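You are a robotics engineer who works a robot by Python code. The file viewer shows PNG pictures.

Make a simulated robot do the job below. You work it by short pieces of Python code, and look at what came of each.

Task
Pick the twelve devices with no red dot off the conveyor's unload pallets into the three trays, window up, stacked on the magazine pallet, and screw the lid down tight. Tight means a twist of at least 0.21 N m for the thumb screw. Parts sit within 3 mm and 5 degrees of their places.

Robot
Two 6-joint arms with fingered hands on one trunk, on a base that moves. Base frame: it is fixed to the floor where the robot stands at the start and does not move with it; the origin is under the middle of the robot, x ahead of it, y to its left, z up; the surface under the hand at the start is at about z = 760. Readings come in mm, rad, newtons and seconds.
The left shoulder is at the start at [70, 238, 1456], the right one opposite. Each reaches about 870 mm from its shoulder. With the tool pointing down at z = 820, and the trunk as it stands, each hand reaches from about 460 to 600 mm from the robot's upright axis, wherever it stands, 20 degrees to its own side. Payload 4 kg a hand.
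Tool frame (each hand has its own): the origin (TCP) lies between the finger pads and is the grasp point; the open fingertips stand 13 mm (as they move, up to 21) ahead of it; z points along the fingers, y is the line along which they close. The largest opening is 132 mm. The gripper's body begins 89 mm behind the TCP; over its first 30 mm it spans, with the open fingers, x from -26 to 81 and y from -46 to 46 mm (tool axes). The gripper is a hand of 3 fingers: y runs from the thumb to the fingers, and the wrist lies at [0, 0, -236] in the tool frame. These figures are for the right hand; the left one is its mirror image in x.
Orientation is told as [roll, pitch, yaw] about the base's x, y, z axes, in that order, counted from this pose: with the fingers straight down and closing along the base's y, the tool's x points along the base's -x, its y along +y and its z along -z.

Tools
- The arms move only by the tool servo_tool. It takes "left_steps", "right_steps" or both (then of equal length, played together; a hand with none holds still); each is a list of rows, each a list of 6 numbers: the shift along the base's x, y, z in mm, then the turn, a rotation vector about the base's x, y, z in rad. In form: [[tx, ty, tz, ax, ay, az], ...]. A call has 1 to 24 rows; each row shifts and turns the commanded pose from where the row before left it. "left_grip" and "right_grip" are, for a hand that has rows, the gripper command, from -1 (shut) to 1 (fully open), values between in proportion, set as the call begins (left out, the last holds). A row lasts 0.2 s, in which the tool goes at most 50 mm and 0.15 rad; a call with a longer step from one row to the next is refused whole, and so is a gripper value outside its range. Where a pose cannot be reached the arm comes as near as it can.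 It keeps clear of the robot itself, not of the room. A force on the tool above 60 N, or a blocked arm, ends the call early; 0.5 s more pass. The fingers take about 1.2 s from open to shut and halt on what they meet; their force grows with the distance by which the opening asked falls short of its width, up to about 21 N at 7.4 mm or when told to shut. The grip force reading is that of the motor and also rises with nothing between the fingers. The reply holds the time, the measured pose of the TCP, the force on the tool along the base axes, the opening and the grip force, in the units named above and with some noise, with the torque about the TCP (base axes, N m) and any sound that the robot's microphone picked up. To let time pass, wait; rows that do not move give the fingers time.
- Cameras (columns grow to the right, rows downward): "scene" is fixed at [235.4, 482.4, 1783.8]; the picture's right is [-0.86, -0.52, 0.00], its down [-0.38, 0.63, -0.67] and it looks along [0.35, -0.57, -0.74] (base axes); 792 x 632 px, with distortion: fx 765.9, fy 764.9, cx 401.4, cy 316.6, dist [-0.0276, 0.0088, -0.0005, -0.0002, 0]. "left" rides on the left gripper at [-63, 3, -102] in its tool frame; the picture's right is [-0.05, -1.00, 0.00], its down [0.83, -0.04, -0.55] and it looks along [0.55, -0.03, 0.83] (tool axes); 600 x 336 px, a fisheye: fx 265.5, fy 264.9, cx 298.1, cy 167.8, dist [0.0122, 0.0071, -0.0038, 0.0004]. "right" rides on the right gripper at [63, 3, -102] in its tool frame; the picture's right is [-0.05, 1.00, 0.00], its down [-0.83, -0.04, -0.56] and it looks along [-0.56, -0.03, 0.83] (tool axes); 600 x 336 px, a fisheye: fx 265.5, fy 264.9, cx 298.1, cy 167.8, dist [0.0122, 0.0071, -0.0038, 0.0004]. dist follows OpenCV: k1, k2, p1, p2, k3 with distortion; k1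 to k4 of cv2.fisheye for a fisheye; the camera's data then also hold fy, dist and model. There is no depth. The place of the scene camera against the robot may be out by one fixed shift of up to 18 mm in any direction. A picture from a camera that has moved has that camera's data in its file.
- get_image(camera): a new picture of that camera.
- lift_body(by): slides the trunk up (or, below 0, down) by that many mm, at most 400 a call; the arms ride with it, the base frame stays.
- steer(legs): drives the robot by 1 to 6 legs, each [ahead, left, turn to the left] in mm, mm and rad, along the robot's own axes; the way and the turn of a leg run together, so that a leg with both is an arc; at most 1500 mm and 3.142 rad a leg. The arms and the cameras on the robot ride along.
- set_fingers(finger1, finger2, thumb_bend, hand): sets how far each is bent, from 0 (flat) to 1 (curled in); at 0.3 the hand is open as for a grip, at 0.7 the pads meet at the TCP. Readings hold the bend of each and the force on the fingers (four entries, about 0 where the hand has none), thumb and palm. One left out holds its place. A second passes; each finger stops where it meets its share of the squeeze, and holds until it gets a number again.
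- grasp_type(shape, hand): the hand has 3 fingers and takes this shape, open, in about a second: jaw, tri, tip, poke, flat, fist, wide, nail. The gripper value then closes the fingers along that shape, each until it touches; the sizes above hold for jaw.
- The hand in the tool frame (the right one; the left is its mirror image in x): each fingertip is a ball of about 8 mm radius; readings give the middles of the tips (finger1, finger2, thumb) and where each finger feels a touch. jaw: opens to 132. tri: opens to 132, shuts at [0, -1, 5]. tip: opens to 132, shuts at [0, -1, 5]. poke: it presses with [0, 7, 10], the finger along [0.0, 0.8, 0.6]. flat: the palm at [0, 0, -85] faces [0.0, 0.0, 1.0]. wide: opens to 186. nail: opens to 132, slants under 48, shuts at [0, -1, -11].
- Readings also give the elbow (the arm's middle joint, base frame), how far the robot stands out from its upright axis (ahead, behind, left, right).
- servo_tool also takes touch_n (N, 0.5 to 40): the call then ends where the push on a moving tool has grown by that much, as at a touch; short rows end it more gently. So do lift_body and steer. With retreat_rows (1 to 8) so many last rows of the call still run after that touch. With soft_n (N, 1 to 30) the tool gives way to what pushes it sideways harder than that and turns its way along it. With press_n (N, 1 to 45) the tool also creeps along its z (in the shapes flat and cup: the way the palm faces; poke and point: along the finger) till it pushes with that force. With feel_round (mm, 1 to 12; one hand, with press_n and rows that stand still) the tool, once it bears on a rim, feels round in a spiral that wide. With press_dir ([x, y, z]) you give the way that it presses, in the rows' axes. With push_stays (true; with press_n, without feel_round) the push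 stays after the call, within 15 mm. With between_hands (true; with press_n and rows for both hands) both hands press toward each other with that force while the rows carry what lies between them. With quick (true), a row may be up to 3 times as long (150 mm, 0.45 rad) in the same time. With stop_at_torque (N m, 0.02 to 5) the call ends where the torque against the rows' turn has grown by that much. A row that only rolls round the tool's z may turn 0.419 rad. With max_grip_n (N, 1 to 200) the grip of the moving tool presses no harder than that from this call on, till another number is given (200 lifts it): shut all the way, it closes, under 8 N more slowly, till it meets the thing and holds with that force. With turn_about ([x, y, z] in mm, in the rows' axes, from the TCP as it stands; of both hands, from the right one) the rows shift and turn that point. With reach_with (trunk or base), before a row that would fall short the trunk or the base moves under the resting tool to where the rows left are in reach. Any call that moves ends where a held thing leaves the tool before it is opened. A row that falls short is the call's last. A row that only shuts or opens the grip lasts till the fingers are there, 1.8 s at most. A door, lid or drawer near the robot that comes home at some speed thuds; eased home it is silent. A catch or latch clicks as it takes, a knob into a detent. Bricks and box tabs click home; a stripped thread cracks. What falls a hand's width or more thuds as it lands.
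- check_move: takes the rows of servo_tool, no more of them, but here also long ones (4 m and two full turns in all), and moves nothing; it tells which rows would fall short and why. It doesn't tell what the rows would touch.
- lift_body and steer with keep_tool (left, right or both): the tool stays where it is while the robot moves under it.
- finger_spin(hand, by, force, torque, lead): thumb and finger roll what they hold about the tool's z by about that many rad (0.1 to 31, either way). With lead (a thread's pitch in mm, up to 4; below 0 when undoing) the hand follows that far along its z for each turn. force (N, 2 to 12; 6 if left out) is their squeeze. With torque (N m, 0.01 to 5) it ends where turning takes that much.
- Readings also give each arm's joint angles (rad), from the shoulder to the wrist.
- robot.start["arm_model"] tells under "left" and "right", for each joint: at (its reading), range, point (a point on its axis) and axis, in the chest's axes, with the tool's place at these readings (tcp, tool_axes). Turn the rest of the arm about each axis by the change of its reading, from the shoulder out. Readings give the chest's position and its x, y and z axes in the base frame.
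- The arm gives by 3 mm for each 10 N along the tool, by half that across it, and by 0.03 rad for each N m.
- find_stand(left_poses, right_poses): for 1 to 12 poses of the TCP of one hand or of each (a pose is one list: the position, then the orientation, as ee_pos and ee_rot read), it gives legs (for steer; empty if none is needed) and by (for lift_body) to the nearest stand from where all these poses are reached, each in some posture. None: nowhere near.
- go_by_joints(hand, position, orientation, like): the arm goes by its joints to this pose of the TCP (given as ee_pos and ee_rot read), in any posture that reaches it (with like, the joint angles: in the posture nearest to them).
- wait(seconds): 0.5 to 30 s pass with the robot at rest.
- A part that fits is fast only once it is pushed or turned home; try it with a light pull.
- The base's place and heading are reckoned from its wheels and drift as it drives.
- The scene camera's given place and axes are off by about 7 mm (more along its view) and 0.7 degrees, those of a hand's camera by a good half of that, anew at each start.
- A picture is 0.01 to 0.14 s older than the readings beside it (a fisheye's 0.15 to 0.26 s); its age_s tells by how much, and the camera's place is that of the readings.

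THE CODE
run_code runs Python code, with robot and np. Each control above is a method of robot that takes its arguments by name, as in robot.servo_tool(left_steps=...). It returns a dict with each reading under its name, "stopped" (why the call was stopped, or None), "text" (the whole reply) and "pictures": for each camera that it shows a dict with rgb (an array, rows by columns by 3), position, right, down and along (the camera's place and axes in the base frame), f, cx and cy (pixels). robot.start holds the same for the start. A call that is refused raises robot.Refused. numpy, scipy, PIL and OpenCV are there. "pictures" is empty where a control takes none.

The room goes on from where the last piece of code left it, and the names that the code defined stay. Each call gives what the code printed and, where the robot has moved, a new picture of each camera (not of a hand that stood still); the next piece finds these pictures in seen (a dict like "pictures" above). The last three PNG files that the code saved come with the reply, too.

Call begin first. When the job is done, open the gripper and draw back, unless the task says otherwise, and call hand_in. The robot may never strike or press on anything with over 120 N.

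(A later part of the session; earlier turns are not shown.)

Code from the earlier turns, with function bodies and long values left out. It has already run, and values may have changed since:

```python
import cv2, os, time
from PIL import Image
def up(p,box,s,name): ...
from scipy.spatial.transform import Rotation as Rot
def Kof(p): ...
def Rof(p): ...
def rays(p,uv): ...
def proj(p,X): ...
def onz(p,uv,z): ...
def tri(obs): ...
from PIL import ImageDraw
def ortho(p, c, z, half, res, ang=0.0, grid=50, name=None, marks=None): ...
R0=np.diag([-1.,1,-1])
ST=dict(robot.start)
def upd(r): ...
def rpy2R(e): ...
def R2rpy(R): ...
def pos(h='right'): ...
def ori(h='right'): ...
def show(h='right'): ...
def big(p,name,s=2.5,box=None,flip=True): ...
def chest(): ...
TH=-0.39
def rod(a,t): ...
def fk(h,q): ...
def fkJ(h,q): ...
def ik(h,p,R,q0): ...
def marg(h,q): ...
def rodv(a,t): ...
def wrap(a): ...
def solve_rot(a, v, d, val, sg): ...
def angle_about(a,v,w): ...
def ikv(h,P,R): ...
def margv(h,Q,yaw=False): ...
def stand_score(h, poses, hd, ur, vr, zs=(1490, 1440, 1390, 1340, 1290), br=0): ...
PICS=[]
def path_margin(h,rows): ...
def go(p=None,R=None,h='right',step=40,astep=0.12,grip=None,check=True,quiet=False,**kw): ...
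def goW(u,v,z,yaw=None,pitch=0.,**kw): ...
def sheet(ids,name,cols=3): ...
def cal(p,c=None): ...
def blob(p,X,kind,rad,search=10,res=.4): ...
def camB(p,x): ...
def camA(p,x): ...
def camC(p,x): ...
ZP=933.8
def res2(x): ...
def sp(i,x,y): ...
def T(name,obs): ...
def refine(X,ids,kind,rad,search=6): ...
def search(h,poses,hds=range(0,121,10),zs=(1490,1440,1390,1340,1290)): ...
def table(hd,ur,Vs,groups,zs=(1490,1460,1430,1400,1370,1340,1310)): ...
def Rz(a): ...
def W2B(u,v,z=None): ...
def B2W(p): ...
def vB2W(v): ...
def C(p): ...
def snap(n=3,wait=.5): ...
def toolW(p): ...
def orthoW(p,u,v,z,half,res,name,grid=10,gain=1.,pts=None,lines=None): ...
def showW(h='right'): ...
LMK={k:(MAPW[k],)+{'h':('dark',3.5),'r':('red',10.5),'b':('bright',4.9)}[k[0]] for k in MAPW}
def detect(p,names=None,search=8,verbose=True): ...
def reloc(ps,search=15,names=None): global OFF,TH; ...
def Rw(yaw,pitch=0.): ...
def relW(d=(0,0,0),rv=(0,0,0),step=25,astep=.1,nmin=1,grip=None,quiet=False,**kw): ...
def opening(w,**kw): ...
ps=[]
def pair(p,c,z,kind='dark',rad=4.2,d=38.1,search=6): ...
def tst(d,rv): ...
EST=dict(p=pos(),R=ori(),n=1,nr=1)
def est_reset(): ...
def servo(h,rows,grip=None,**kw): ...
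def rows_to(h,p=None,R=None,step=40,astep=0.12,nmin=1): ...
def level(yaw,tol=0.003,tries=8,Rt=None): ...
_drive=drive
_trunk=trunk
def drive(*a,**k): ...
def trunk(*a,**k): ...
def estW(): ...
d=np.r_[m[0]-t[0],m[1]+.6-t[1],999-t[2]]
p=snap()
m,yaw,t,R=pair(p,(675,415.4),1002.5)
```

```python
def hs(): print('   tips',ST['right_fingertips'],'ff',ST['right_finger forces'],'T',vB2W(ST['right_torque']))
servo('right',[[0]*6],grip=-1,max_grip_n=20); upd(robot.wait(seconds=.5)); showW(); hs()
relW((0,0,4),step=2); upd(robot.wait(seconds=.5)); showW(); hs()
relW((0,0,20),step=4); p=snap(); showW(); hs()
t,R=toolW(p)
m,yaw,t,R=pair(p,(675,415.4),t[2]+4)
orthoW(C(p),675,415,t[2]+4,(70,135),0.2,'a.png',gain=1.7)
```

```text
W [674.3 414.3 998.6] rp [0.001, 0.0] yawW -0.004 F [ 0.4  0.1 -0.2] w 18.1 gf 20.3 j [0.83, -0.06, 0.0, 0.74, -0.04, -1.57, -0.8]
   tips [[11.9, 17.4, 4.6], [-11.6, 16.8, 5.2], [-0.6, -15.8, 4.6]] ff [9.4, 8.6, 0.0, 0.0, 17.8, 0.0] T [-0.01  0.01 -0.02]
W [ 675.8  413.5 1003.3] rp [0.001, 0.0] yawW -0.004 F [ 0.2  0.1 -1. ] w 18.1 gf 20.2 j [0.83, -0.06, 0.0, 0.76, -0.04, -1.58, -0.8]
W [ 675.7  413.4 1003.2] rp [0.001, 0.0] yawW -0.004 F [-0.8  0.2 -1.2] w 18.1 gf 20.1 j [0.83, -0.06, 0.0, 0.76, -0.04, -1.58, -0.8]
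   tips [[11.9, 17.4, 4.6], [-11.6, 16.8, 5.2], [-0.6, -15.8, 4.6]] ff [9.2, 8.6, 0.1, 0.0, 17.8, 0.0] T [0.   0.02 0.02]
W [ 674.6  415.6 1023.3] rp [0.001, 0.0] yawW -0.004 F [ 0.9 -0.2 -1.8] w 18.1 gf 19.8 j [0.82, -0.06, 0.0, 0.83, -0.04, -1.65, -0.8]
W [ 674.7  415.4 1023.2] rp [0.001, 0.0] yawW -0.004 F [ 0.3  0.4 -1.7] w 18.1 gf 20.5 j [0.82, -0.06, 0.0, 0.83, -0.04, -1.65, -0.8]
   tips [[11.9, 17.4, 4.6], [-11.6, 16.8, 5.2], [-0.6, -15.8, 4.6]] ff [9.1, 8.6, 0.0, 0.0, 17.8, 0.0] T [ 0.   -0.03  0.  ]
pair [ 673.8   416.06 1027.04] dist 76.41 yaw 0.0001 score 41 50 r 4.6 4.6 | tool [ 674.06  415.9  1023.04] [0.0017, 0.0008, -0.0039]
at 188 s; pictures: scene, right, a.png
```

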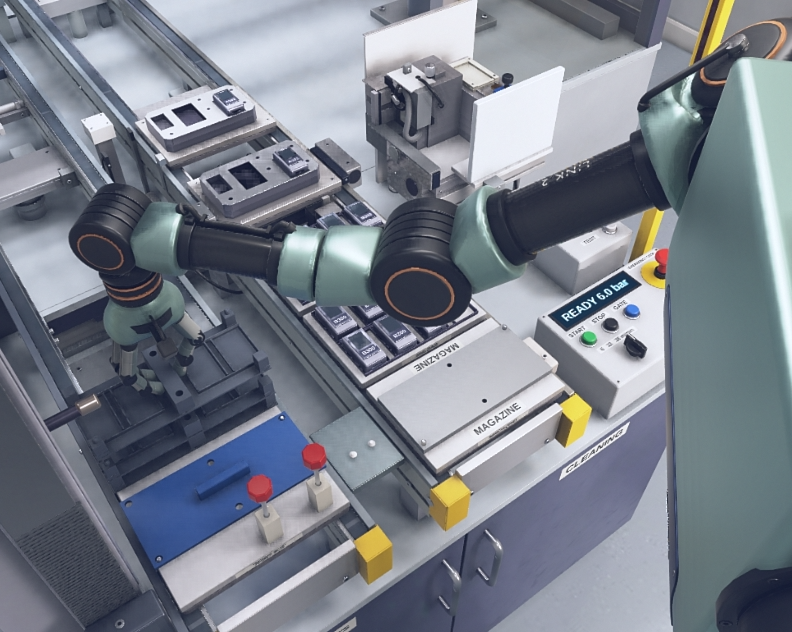

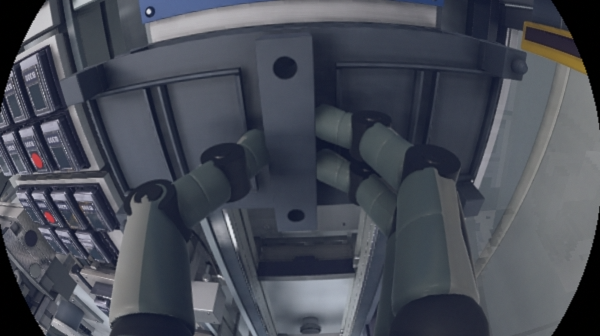

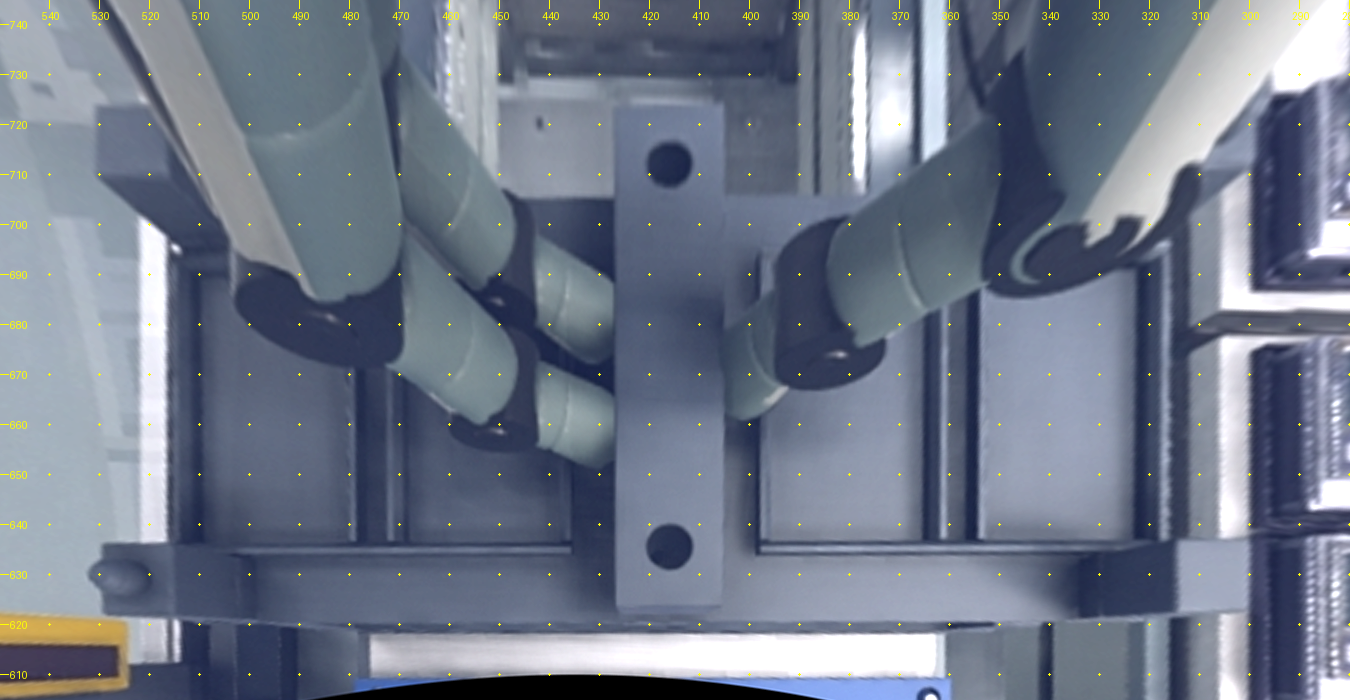

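```python
goW(670,260,1023,None,step=25); goW(640,140,1015,None,step=25); trunk(1488)
goW(540,85,1000,None,step=25); goW(494.5,73.5,975,-0.003,step=20); level(-0.003,tol=.0025)
p=snap(); detect(p); t,R=toolW(p)
m,yaw,t,R=pair(p,t,t[2]+4)
def rect(c,hu,hv,a=0):
    P=np.array([[hu,hv],[hu,-hv],[-hu,-hv],[-hu,hv],[hu,hv]])@Rz(a)[:2,:2].T+np.array(c[:2]); return [tuple(x) for x in P]
orthoW(C(p),494,74,ZP,(90,170),0.25,'a.png',gain=1.3,lines=[rect((494.2,73.6),52.2,114.7)])
```

```text
W [ 670.7  259.4 1023.6] rp [0.003, 0.0] yawW -0.004 F [ 0.  -0.3 -1.6] w 18.1 gf 20.3 j [0.43, 0.2, 0.0, 1.47, 0.2, -1.9, -0.86]
W [ 639.3  140.3 1015.7] rp [0.001, 0.0] yawW -0.004 F [ 0.6 -0.1 -0.8] w 18.0 gf 19.6 j [0.09, 0.55, 0.0, 1.79, 0.57, -1.84, -0.72]
trunk 1482.6 None
W [ 639.7  140.5 1012.8] rp [0.001, 0.0] yawW -0.004 F [-0.3  0.1 -1.8] w 18.0 gf 19.7 j [0.07, 0.52, 0.0, 1.74, 0.53, -1.79, -0.76]
W [ 539.3   84.9 1003.1] rp [0.003, -0.001] yawW -0.004 F [ 0.7 -0.6 -1.7] w 17.2 gf 19.6 j [-0.33, 0.69, 0.0, 2.08, 0.65, -1.64, -0.52]
W [494.7  74.3 975.7] rp [0.001, -0.001] yawW -0.004 F [ 0.7 -1.  -1.3] w 17.2 gf 19.6 j [-0.47, 0.6, 0.0, 2.14, 0.53, -1.58, -0.53]
level 0 [0.001, -0.001, -0.0011]
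pic 59  r1(0.5,1.0) b2(0.2,1.0)
pair [494.43  74.85 979.64] dist 75.83 yaw 0.0016 score 50 17 r 4.6 4.7 | tool [494.78  74.66 975.64] [0.0014, 0.0008, -0.0047]
at 196 s; pictures: scene, right, left, a.png
```

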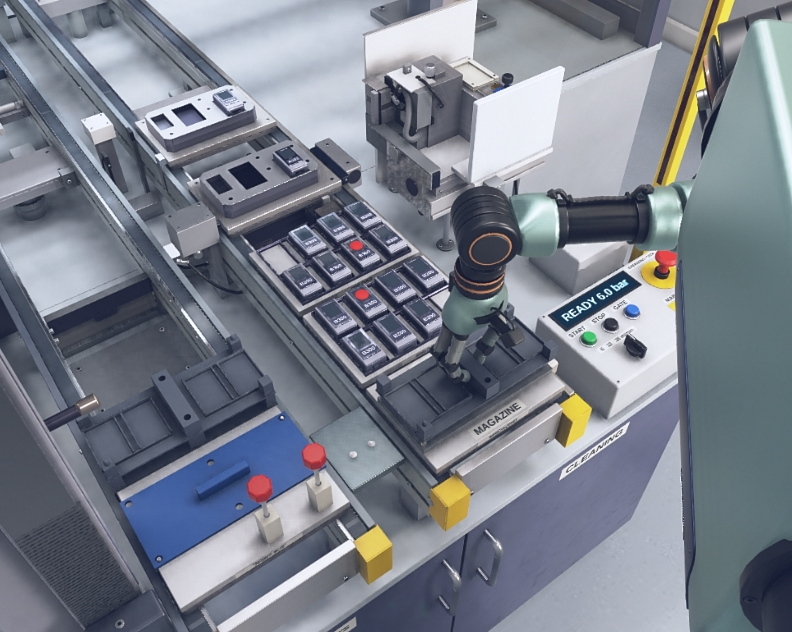

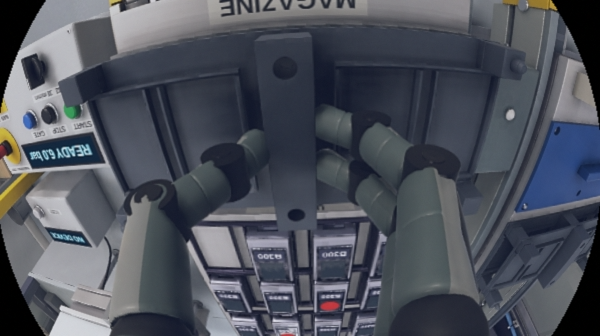

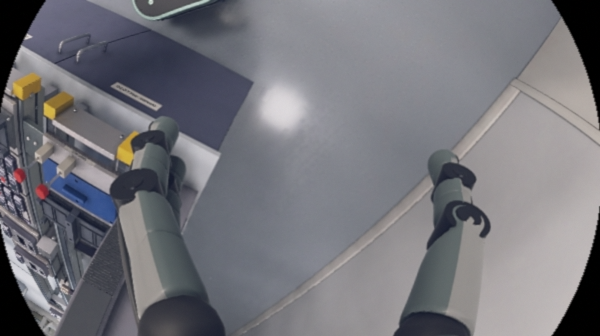

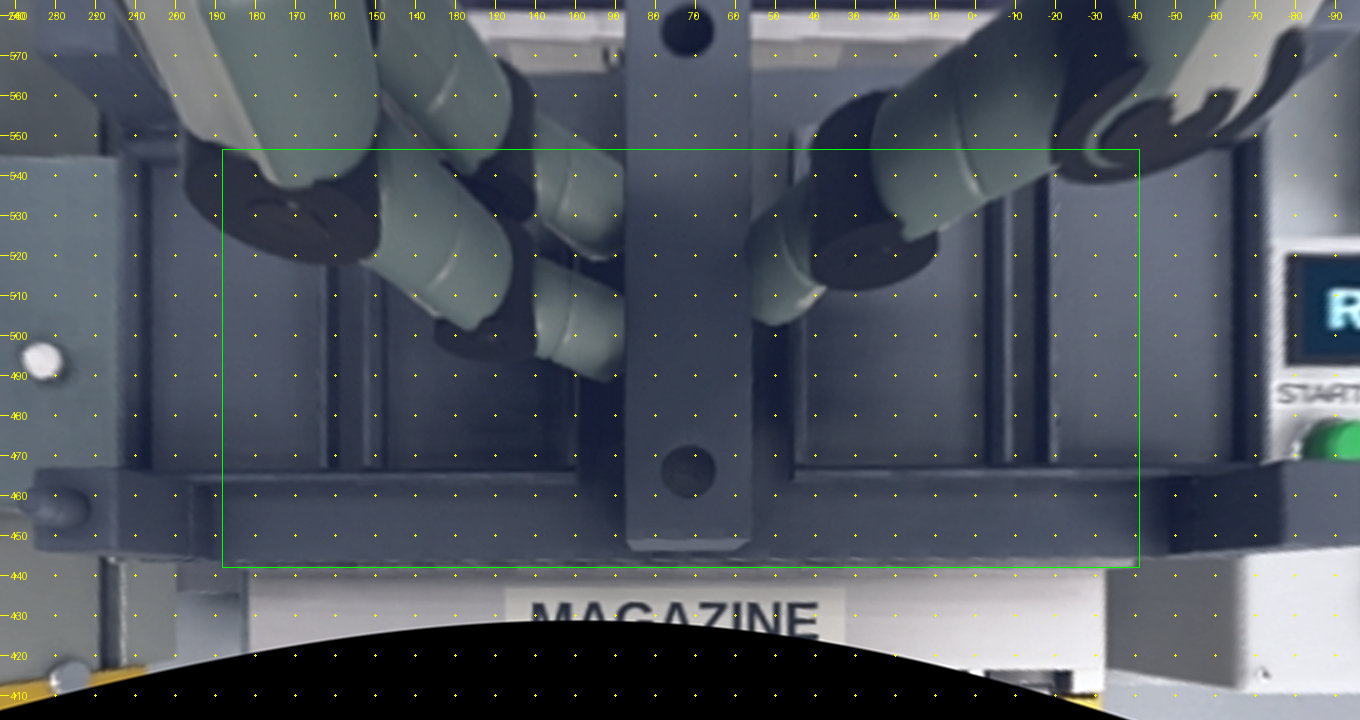

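```python
r=relW((0,0,-24),step=1.2,touch_n=4); hs(); p=snap(); showW(); hs(); detect(p); t,R=toolW(p)
m,yaw,t,R=pair(p,t,t[2]+4)
orthoW(C(p),494,74,t[2]+4,(90,170),0.25,'a.png',gain=1.5,lines=[rect((494.2,73.6),52.2,114.7)])
```

```text
STOPPED: stopped in row 19 (right hand): the force on the tool changed by as much as was asked; the commanded pose now 
W [494.7  74.1 956.4] rp [0.003, 0.0] yawW -0.004 F [-0.   0.5 -0.8] w 17.2 gf 20.0 j [-0.46, 0.55, 0.0, 2.08, 0.48, -1.55, -0.59]
   tips [[11.9, 17.4, 4.6], [-11.6, 16.8, 5.2], [0.1, -16.6, 3.8]] ff [10.0, 8.5, 0.0, 0.0, 18.6, 0.1] T [0.05 0.   0.  ]
W [494.7  74.1 956.4] rp [0.003, 0.0] yawW -0.004 F [-1.  -0.3 -0.3] w 17.2 gf 19.5 j [-0.46, 0.55, 0.0, 2.08, 0.48, -1.55, -0.59]
   tips [[11.9, 17.4, 4.6], [-11.6, 16.8, 5.2], [0.1, -16.6, 3.8]] ff [9.8, 8.5, 0.1, 0.1, 18.7, 0.0] T [ 0.02 -0.02 -0.01]
pic 60  r1(1.6,0.6) b1(0.8,0.6) b2(0.6,0.6)
pair [494.78  73.93 960.46] dist 75.52 yaw 0.0071 score 51 13 r 4.5 4.2 | tool [494.89  74.16 956.46] [0.0027, 0.0006, -0.0034]
at 200 s; pictures: scene, right, a.png
```

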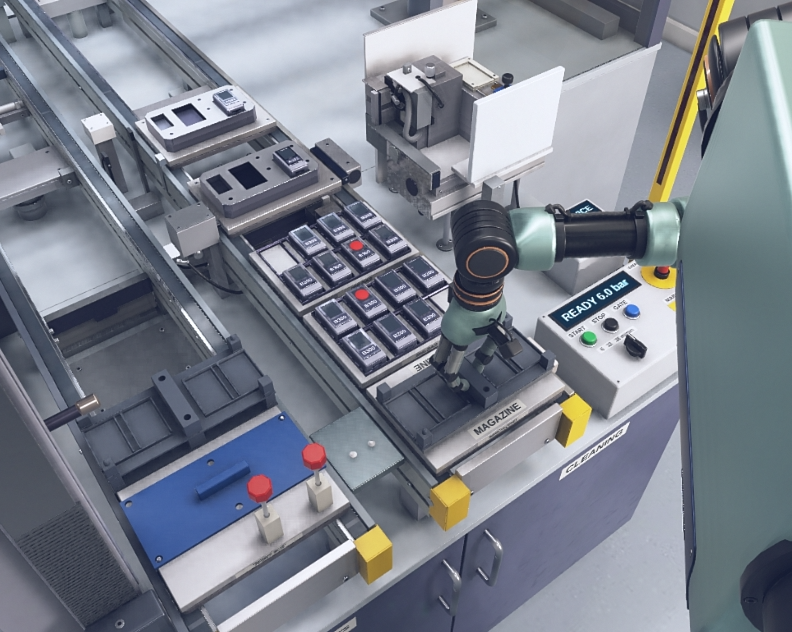

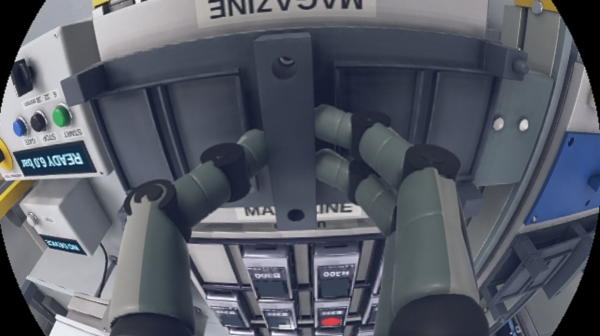

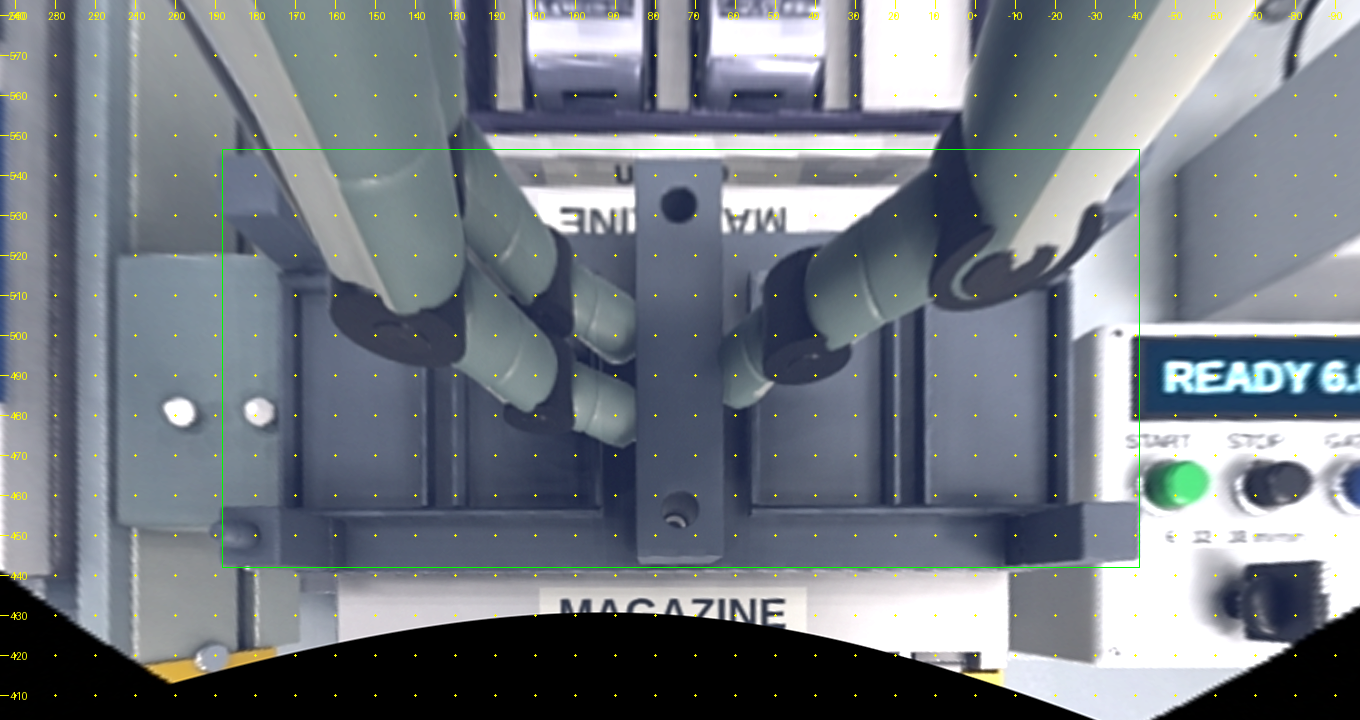

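```python
opening(36); relW((0,0,40),step=15); upd(robot.grasp_type(shape='wide',hand='right'))
goW(560,130,1010,None)
drive(58,72,np.radians(42))
for k in('h1','h2'): LMK.pop(k)
ps=[]
for u,v,z,y in [(560,110,1000,1.4),(500,74,1000,0.),(560,50,1000,-1.57),(600,74,1000,-2.9),(700,80,990,0)]:
    goW(u,v,z,y); ps.append(snap())
reloc(ps)
ids=[p['id'] for p in ps]
def refine(X,ids,kind,rad,search=6):
    X=np.array(X,float)
    for it in range(2):
        obs=[]
        for i in ids:
            b=blob(C(i),X,kind,rad,search)
            if b is not None and b[1]>15 and .85<b[2]/rad<1.15: obs.append((C(i),b[0])); rr=b[2]
        X,e=tri(obs)
    print(X,len(obs),np.round(np.linalg.norm(e,axis=1),1),'rad %.1f'%rr); return X
a=refine((532.3,73.6,960),ids[:4],'dark',4.5); b=refine((456,73.6,960),ids[:4],'dark',4.5)
orthoW(C(ids[1]),494,74,940,(70,135),0.2,'a.png',gain=1.7)
orthoW(C(ids[3]),494,74,940,(70,135),0.2,'b.png',gain=1.7)
big(ps[3],'c.png',3,(100,130,500,336),flip=False)
```

```text
W [493.5  74.1 995.7] rp [0.001, 0.0] yawW -0.004 F [ 0.9  0.2 -0.9] w 35.5 gf 0.0 j [-0.48, 0.67, 0.0, 2.19, 0.58, -1.61, -0.47]
W [ 561.4  130.  1010. ] rp [0.001, 0.0] yawW -0.004 F [-0.7  0.1  0. ] w 184.9 gf 0.1 j [-0.14, 0.49, 0.0, 1.99, 0.5, -1.8, -0.64]
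base [57.54 75.07] 42.04783625053698 None
W [ 564.1   67.5 1009. ] rp [0.004, 0.001] yawW 0.008 F [ 0.  -0.3  0.4] w 184.9 gf 0.0 j [-0.14, 0.49, 0.0, 1.99, 0.5, -1.8, -0.64]
W [ 560.   113.  1001.4] rp [-0.002, 0.0] yawW 1.402 F [-0.5 -0.1  0.3] w 184.9 gf 0.0 j [-0.05, 0.29, 0.0, 1.93, 0.3, -1.86, -2.13]
W [500.   75.1 999.7] rp [-0.009, 0.0] yawW 0.002 F [ 1.   0.6 -0.7] w 184.9 gf 0.2 j [-0.27, 0.31, 0.0, 2.13, 0.31, -1.84, -0.67]
W [ 561.1   52.1 1000.3] rp [-0.005, -0.001] yawW -1.576 F [ 0.9  0.5 -0.3] w 184.9 gf 0.1 j [-0.21, 0.56, 0.0, 2.0, 0.56, -1.73, 0.97]
W [ 598.3   76.2 1000. ] rp [-0.001, -0.005] yawW -2.898 F [0. 0. 0.] w 184.9 gf 0.1 j [-0.06, 0.5, 0.0, 1.86, 0.51, -1.77, 2.2]
W [699.3  81.4 989. ] rp [-0.004, 0.005] yawW -0.001 F [-0.   1.1  0.1] w 184.9 gf 0.1 j [0.22, 0.5, 0.0, 1.45, 0.49, -1.69, -0.89]
pic 61  r1(0.7,0.2) r2(0.3,0.3) b1(0.6,0.2) b2(0.9,0.3)
pic 62  r1(0.6,-0.2) r2(-0.1,-0.6) b1(0.5,0.2) b2(0.3,0.3)
pic 63  r1(0.3,1.0) r2(-0.2,1.3)
pic 64  b1(-0.7,2.4) b2(-0.7,1.1)
pic 65  r1(-0.8,0.1) r2(-1.2,0.1)
reloc [ 0.01  0.48 -0.04 -1.61] rms 0.55 14
[532.45  73.61 960.46] 4 [1.1 0.9 1.1 1. ] rad 4.5
[456.35  73.2  960.4 ] 4 [0.9 0.9 1.2 1.1] rad 4.4
at 228 s; pictures: scene, right, left, a.png, b.png, c.png
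```

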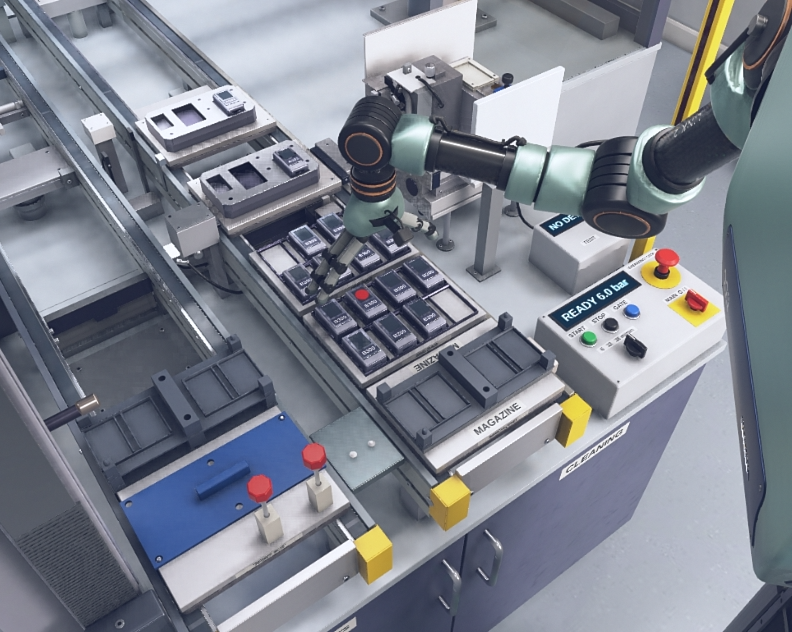

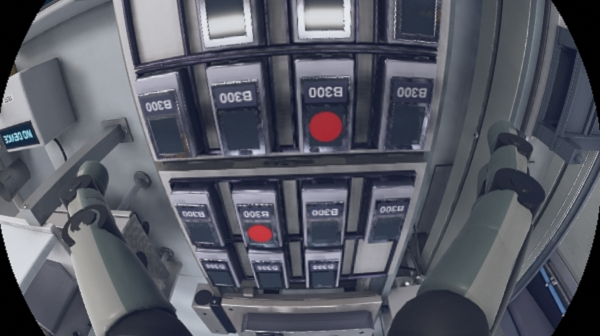

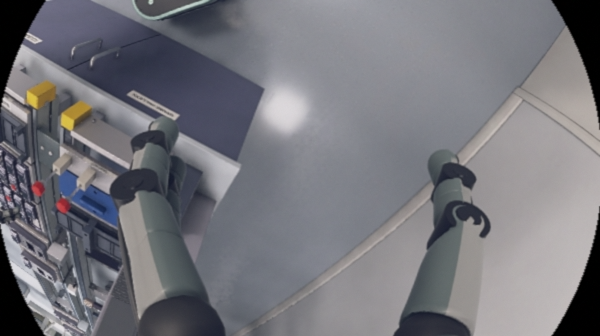

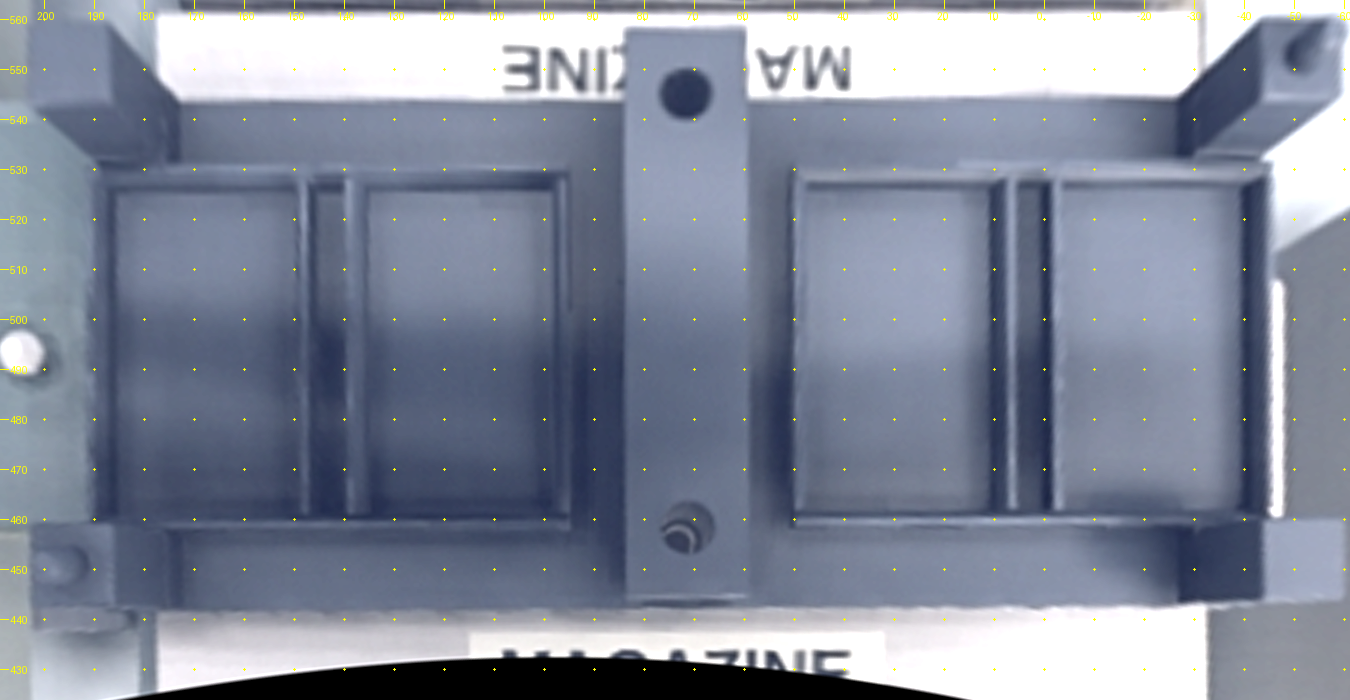

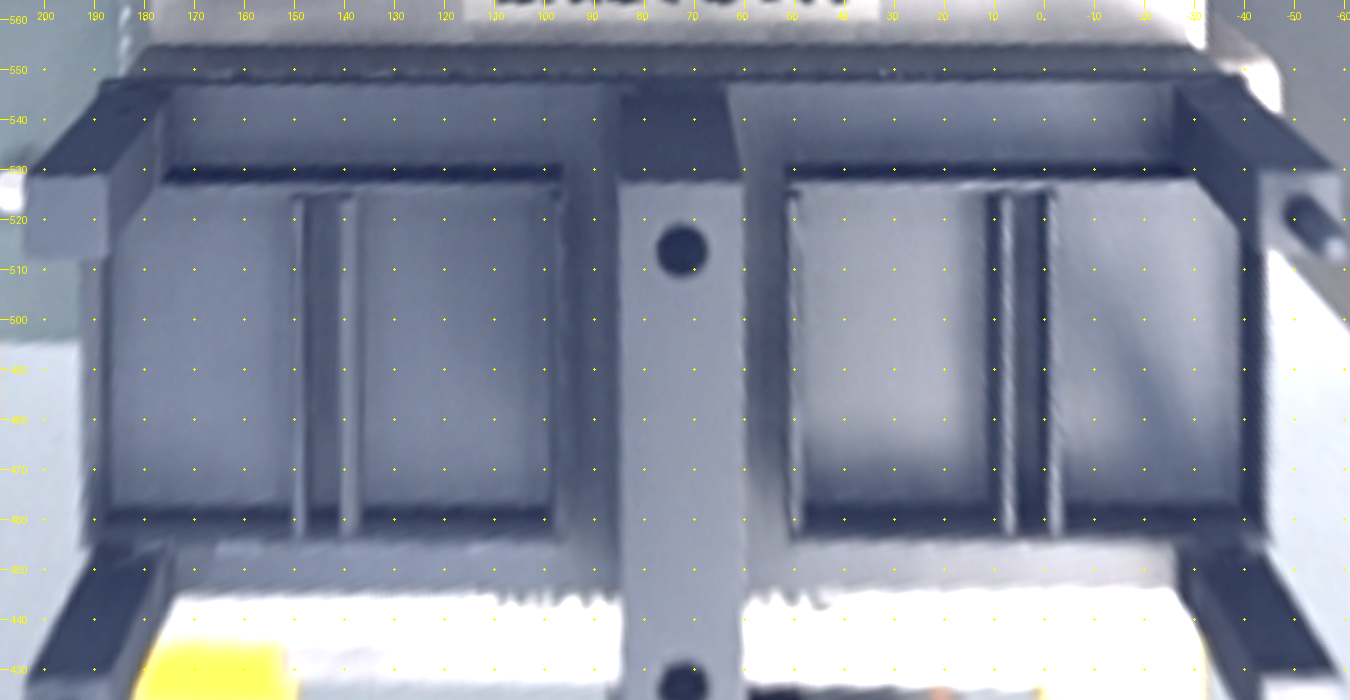

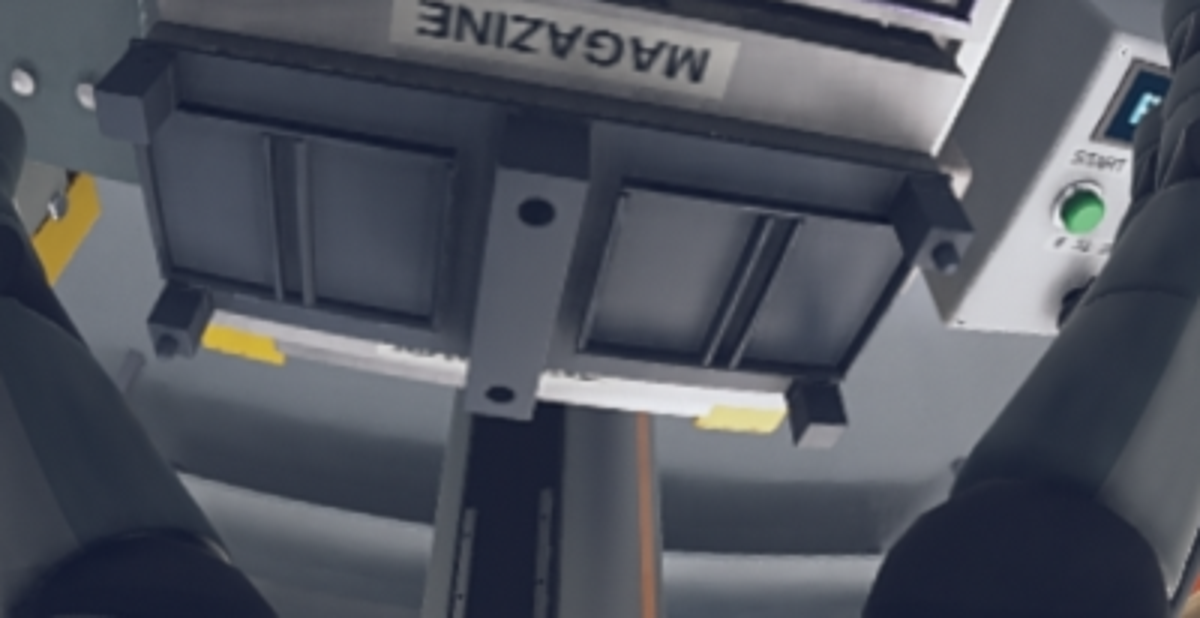

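```python
LMK['h1']=(a,'dark',4.5); LMK['h2']=(b,'dark',4.5)
ZD=944.6; RES=.25
def patch(c,u,v,yaw,z,hu=36,hv=22,res=RES): return ortho(c,(u,v),z,(hu,hv),res,yaw).astype(np.float32)
UR=[627.6,699.0,794.5,866.0]; VC=[154.3,100.4,46.5,-7.4]
def feat(im):
    g=im.mean(2); g=np.log(g+15); return cv2.GaussianBlur(g,(0,0),1.5)-cv2.GaussianBlur(g,(0,0),8)
L=[patch(C(9),UR[r],VC[c],0,ZD) for r,c in((0,1),(0,2),(1,2),(1,3))]
TPL=np.median(L,0)
def tmask():
    U=36-(np.arange(TPL.shape[0])+.5)*RES; V=22-(np.arange(TPL.shape[1])+.5)*RES
    return ((U[:,None]>-19)&(U[:,None]<26.5)&(np.abs(V[None])<12.5)).astype(np.float32)
MASK=tmask()
def finddev(c,u,v,z=ZD,yaw0=0,search=6,dy=np.radians(np.arange(-5,5.1,.5)),mask=None):
    T_=feat(TPL); best=None; M=MASK if mask is None else mask; sc=[]
    for a in yaw0+dy:
        F=feat(patch(c,u,v,a,z,36+search,22+search)); R_=cv2.matchTemplate(F,T_,cv2.TM_CCOEFF_NORMED,mask=M)
        i,j=np.unravel_index(np.nanargmax(R_),R_.shape); sc.append(R_[i,j])
        if best is None or R_[i,j]>best[0]:
            d=Rz(a)[:2,:2]@np.array([search-i*RES,search-j*RES]); best=(R_[i,j],u+d[0],v+d[1],a)
    return np.array(best[1:]),best[0]
cells=[(0,0),(0,1),(0,2),(1,0),(1,2),(1,3),(2,0),(2,1),(2,3),(3,1),(3,2),(3,3)]
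L=[]
for i in (8,9,10,42,63,65):
    c=C(i); s_=''
    for r,k in cells:
        uv=proj(c,[[UR[r]+30,VC[k],ZD],[UR[r]-30,VC[k],ZD]])
        if (uv[:,1]<3).any() or (uv[:,1]>333).any() or np.linalg.norm(c['position']-[UR[r],VC[k],ZD])>230: continue
        x,sc=finddev(c,UR[r],VC[k]); s_+=' r%dc%d(%.1f,%.1f,%.1f|%.2f)'%(r+1,k+1,x[0]-UR[r],x[1]-VC[k],np.degrees(x[2]),sc)
        if sc>.65 and np.linalg.norm(c['position']-[UR[r],VC[k],ZD])<195: L.append(patch(c,*x,ZD))
    print(i,s_)
print(len(L)); TPL=np.median(L,0)
I=Image.fromarray(np.clip(TPL*1.4,0,255).astype(np.uint8)).resize((176*4,288*4),Image.BICUBIC); d=ImageDraw.Draw(I)
for g in range(-35,36,5): d.line([(0,(36-g)*16),(15,(36-g)*16)],fill=(255,255,0)); d.text((17,(36-g)*16-5),str(g),fill=(255,255,0))
for g in range(-20,21,5): d.line([((22-g)*16,0),((22-g)*16,15)],fill=(255,255,0)); d.text(((22-g)*16-5,17),str(g),fill=(255,255,0))
I.save('a.png')
big(PICS[31],'b.png',7,(220,225,390,336))
```

```text
8  r1c1(-0.3,-0.7,-1.0|0.84) r1c2(-0.5,-0.5,-1.0|0.74) r1c3(-0.2,0.0,0.0|0.86)
9  r1c2(-0.7,0.0,-0.5|0.83) r1c3(-1.0,0.0,0.0|0.90) r2c3(0.5,0.0,0.5|0.84) r2c4(0.5,0.0,1.0|0.85) r3c2(0.2,-0.0,-0.5|0.76)
10  r2c1(1.0,0.5,0.5|0.67) r2c3(1.2,-0.2,0.0|0.60) r2c4(0.5,-0.5,0.5|0.73) r3c2(0.6,1.3,5.0|0.52)
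42  r1c2(-1.2,0.0,-0.5|0.71) r1c3(-1.3,0.2,0.5|0.84) r2c3(0.5,0.0,0.0|0.70) r2c4(0.5,0.0,0.5|0.77) r3c1(0.8,0.0,0.0|0.69)
63  r1c2(-0.5,0.5,0.0|0.52) r1c3(-0.8,0.5,0.5|0.60) r2c3(1.0,0.8,1.0|0.72)
65  r2c1(-0.2,-0.0,0.5|0.63) r2c3(0.3,-0.5,0.5|0.51) r2c4(-0.2,-0.3,1.0|0.74) r3c1(-0.8,-0.2,-0.5|0.57) r3c2(-0.5,-0.2,0.0|0.71)
10
at 228 s; pictures: a.png, b.png
```

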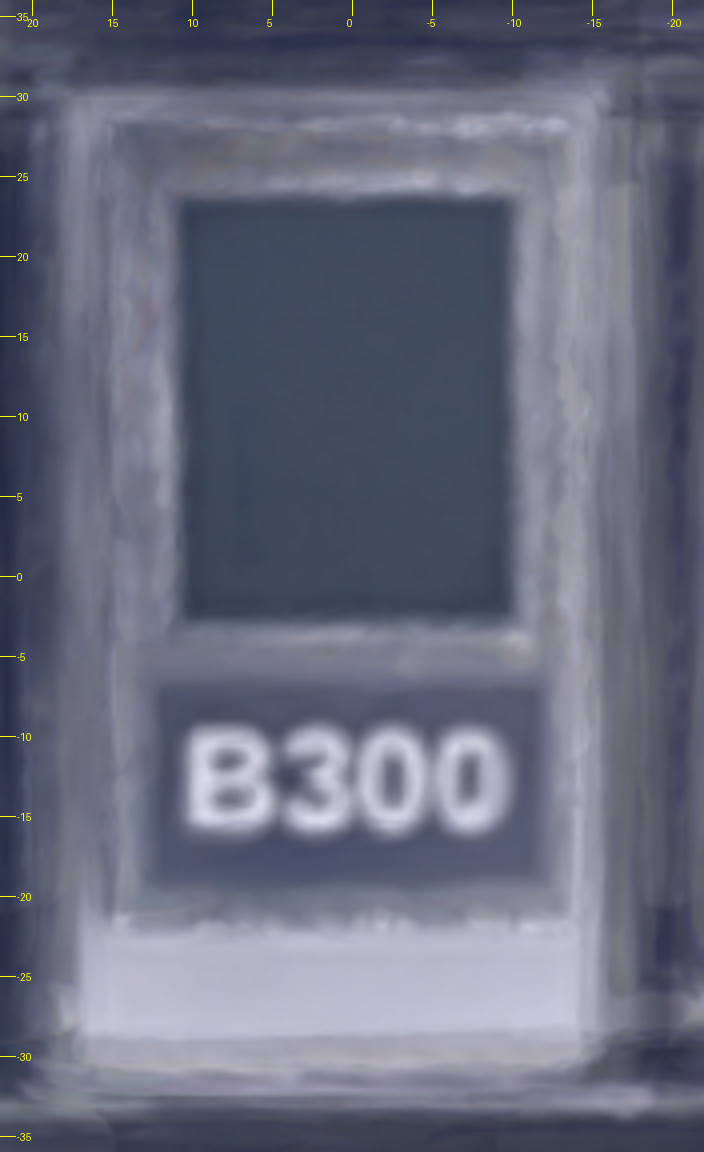

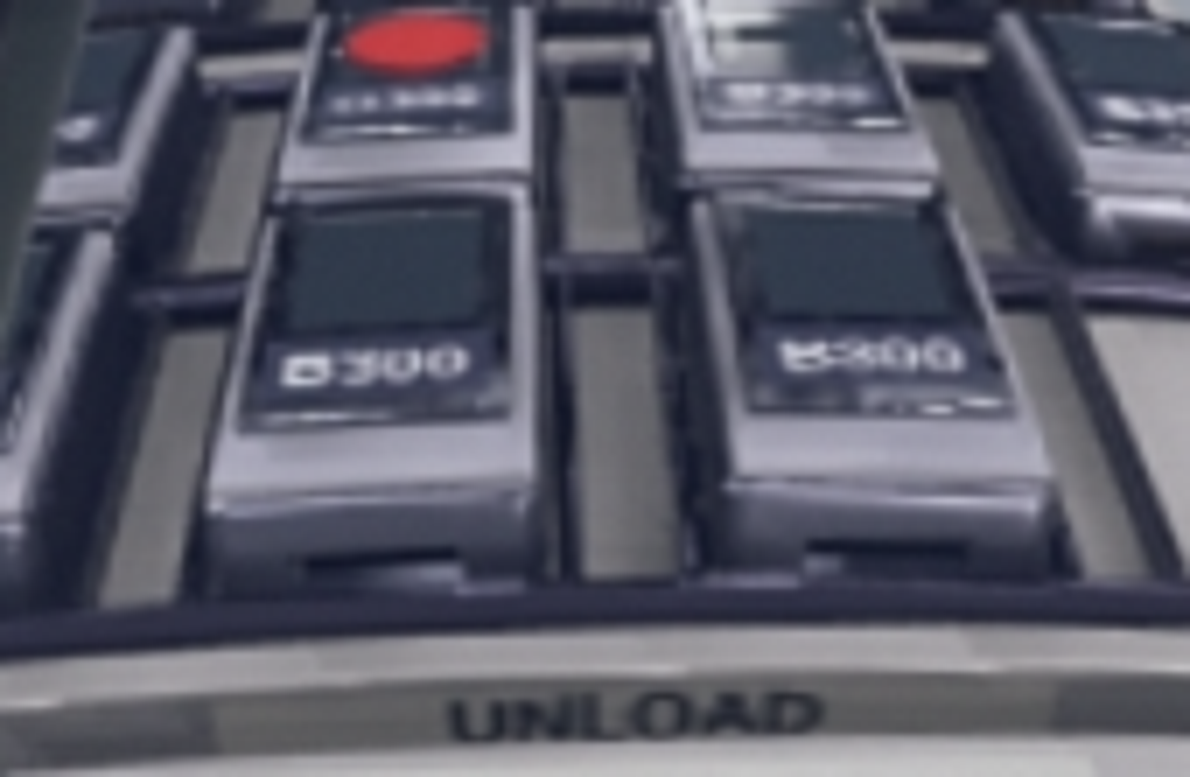

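```python
UR=[626.8,699.4,794.5,867.0]
def handdraw(p,name,u,v,z,half=(55,70),res=.15,lines=None,gain=1.4):
    t,R=toolW(p); tips=[(t+R@np.array(x)) for x in p['tips']]
    L=[[(x[0]+8*np.cos(a),x[1]+8*np.sin(a)) for a in np.linspace(0,6.29,24)] for x in tips]
    return orthoW(C(p),u,v,z,half,res,name,gain=gain,lines=L+(lines or []))
def aim(u,v,yaw,dv=0.,du=0.,tol=.5,tries=4,z=ZD):
    for i in range(tries):
        p=snap(n=2); x,sc=finddev(C(p),u,v,z,search=5); t,R=toolW(p)
        e=np.array([x[0]+du-t[0],x[1]+dv-t[1]]); print(' dev',x[:2],'yaw %.1f sc %.2f'%(np.degrees(x[2]),sc),'tool',t,'err',e)
        if sc<.4: raise RuntimeError('weak match')
        if np.abs(e).max()<tol or i==tries-1: break
        relW((*(e*.85),0),quiet=True)
    return p,x,e
upd(robot.grasp_type(shape='jaw',hand='right')); opening(38)
goW(UR[0],VC[0],985,0); level(0); goW(UR[0],VC[0],963,None); print(ST['right_fingertips'])
p,x,e=aim(UR[0],VC[0],0,dv=1.0)
handdraw(p,'a.png',UR[0],VC[0],ZD,lines=[rect(x,31,17.5,x[2])]);
```

```text
W [626.7 154.8 985.5] rp [-0.001, -0.002] yawW 0.001 F [-0.7  0.5 -0.1] w 37.9 gf 0.0 j [0.18, 0.24, 0.0, 1.61, 0.24, -1.78, -0.83]
level 0 [-0.001, -0.002, 0.0015]
W [626.4 156.2 963.2] rp [-0.001, -0.002] yawW 0.001 F [ 0.3 -0.1 -0.1] w 37.9 gf 0.1 j [0.18, 0.23, 0.0, 1.55, 0.23, -1.72, -0.84]
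[[12.2, 27.3, 5.2], [-11.3, 26.6, 4.8], [-0.4, -28.0, 4.1]]
 dev [627.05 154.3 ] yaw -0.5 sc 0.63 tool [625.95 156.56 963.66] err [ 1.1  -1.27]
 dev [626.55 152.8 ] yaw 0.0 sc 0.58 tool [626.17 153.33 963.36] err [0.38 0.47]
at 235 s; pictures: scene, right, a.png
```

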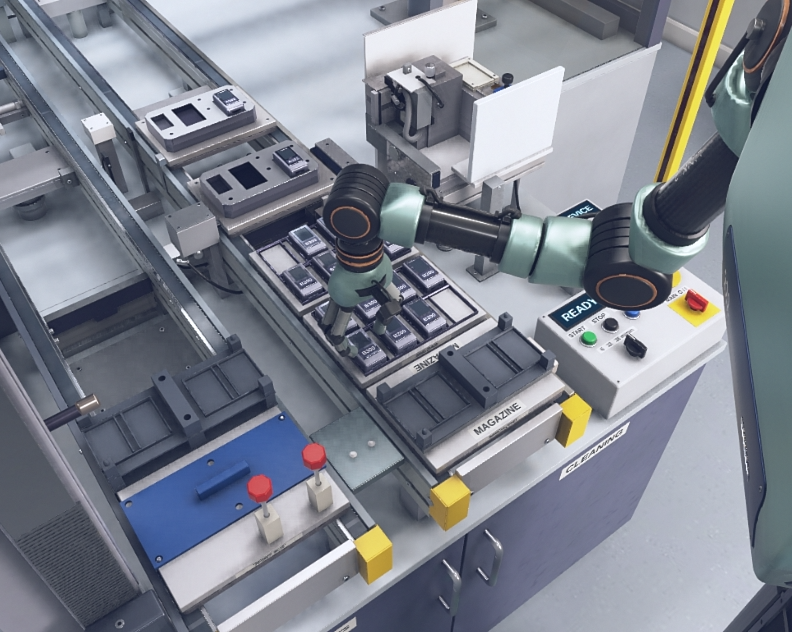

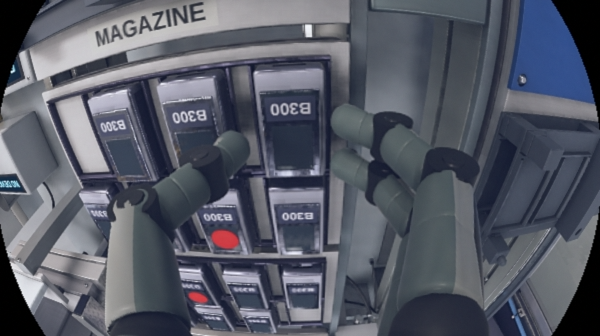

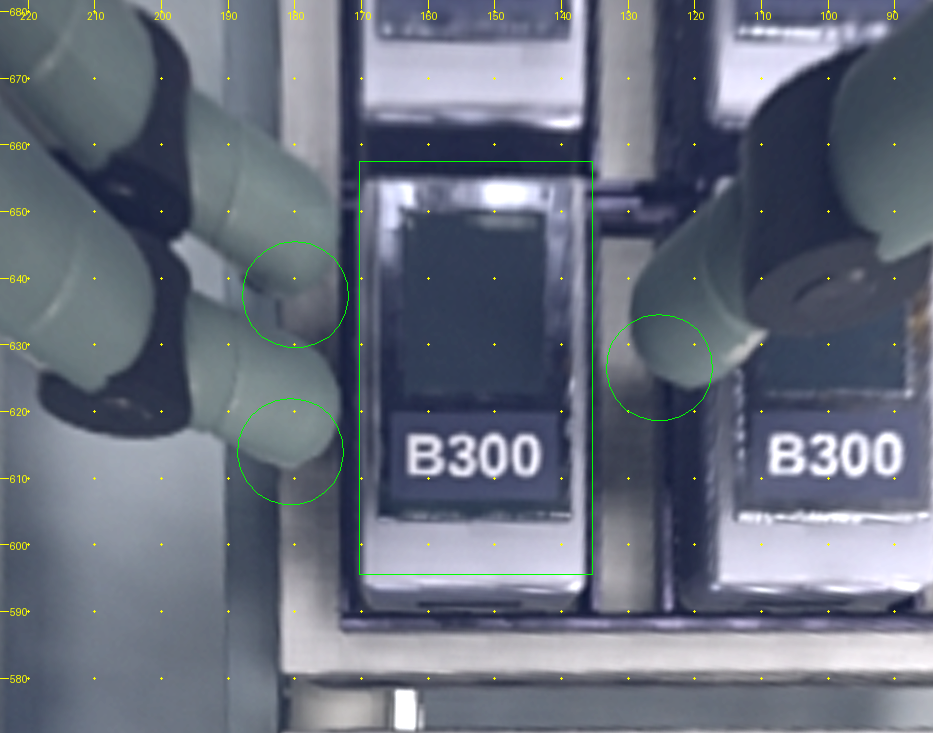

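```python
t,R=toolW(p)
r=relW((0.3,1.0,943.3-t[2]),step=2.5,touch_n=3); hs()
p=snap(); x2,sc=finddev(C(p),*x[:2],search=4); print(x2,sc,toolW(p)[0])
handdraw(p,'a.png',UR[0],VC[0],ZD,lines=[rect(x2,31,17,x2[2])]);
```

```text
W [626.1 154.9 942.8] rp [-0.001, -0.002] yawW 0.001 F [-0.2  0.9  0.3] w 37.9 gf 0.0 j [0.18, 0.22, 0.0, 1.48, 0.22, -1.66, -0.85]
   tips [[12.2, 27.3, 5.2], [-11.3, 26.6, 4.8], [-0.4, -28.0, 4.1]] ff [0.0, 0.0, 0.1, 0.0, 0.1, 0.1] T [0.01 0.03 0.02]
[625.55 153.8    0.  ] 0.73004645 [626.67 154.97 943.25]
at 238 s; pictures: scene, right, a.png
```

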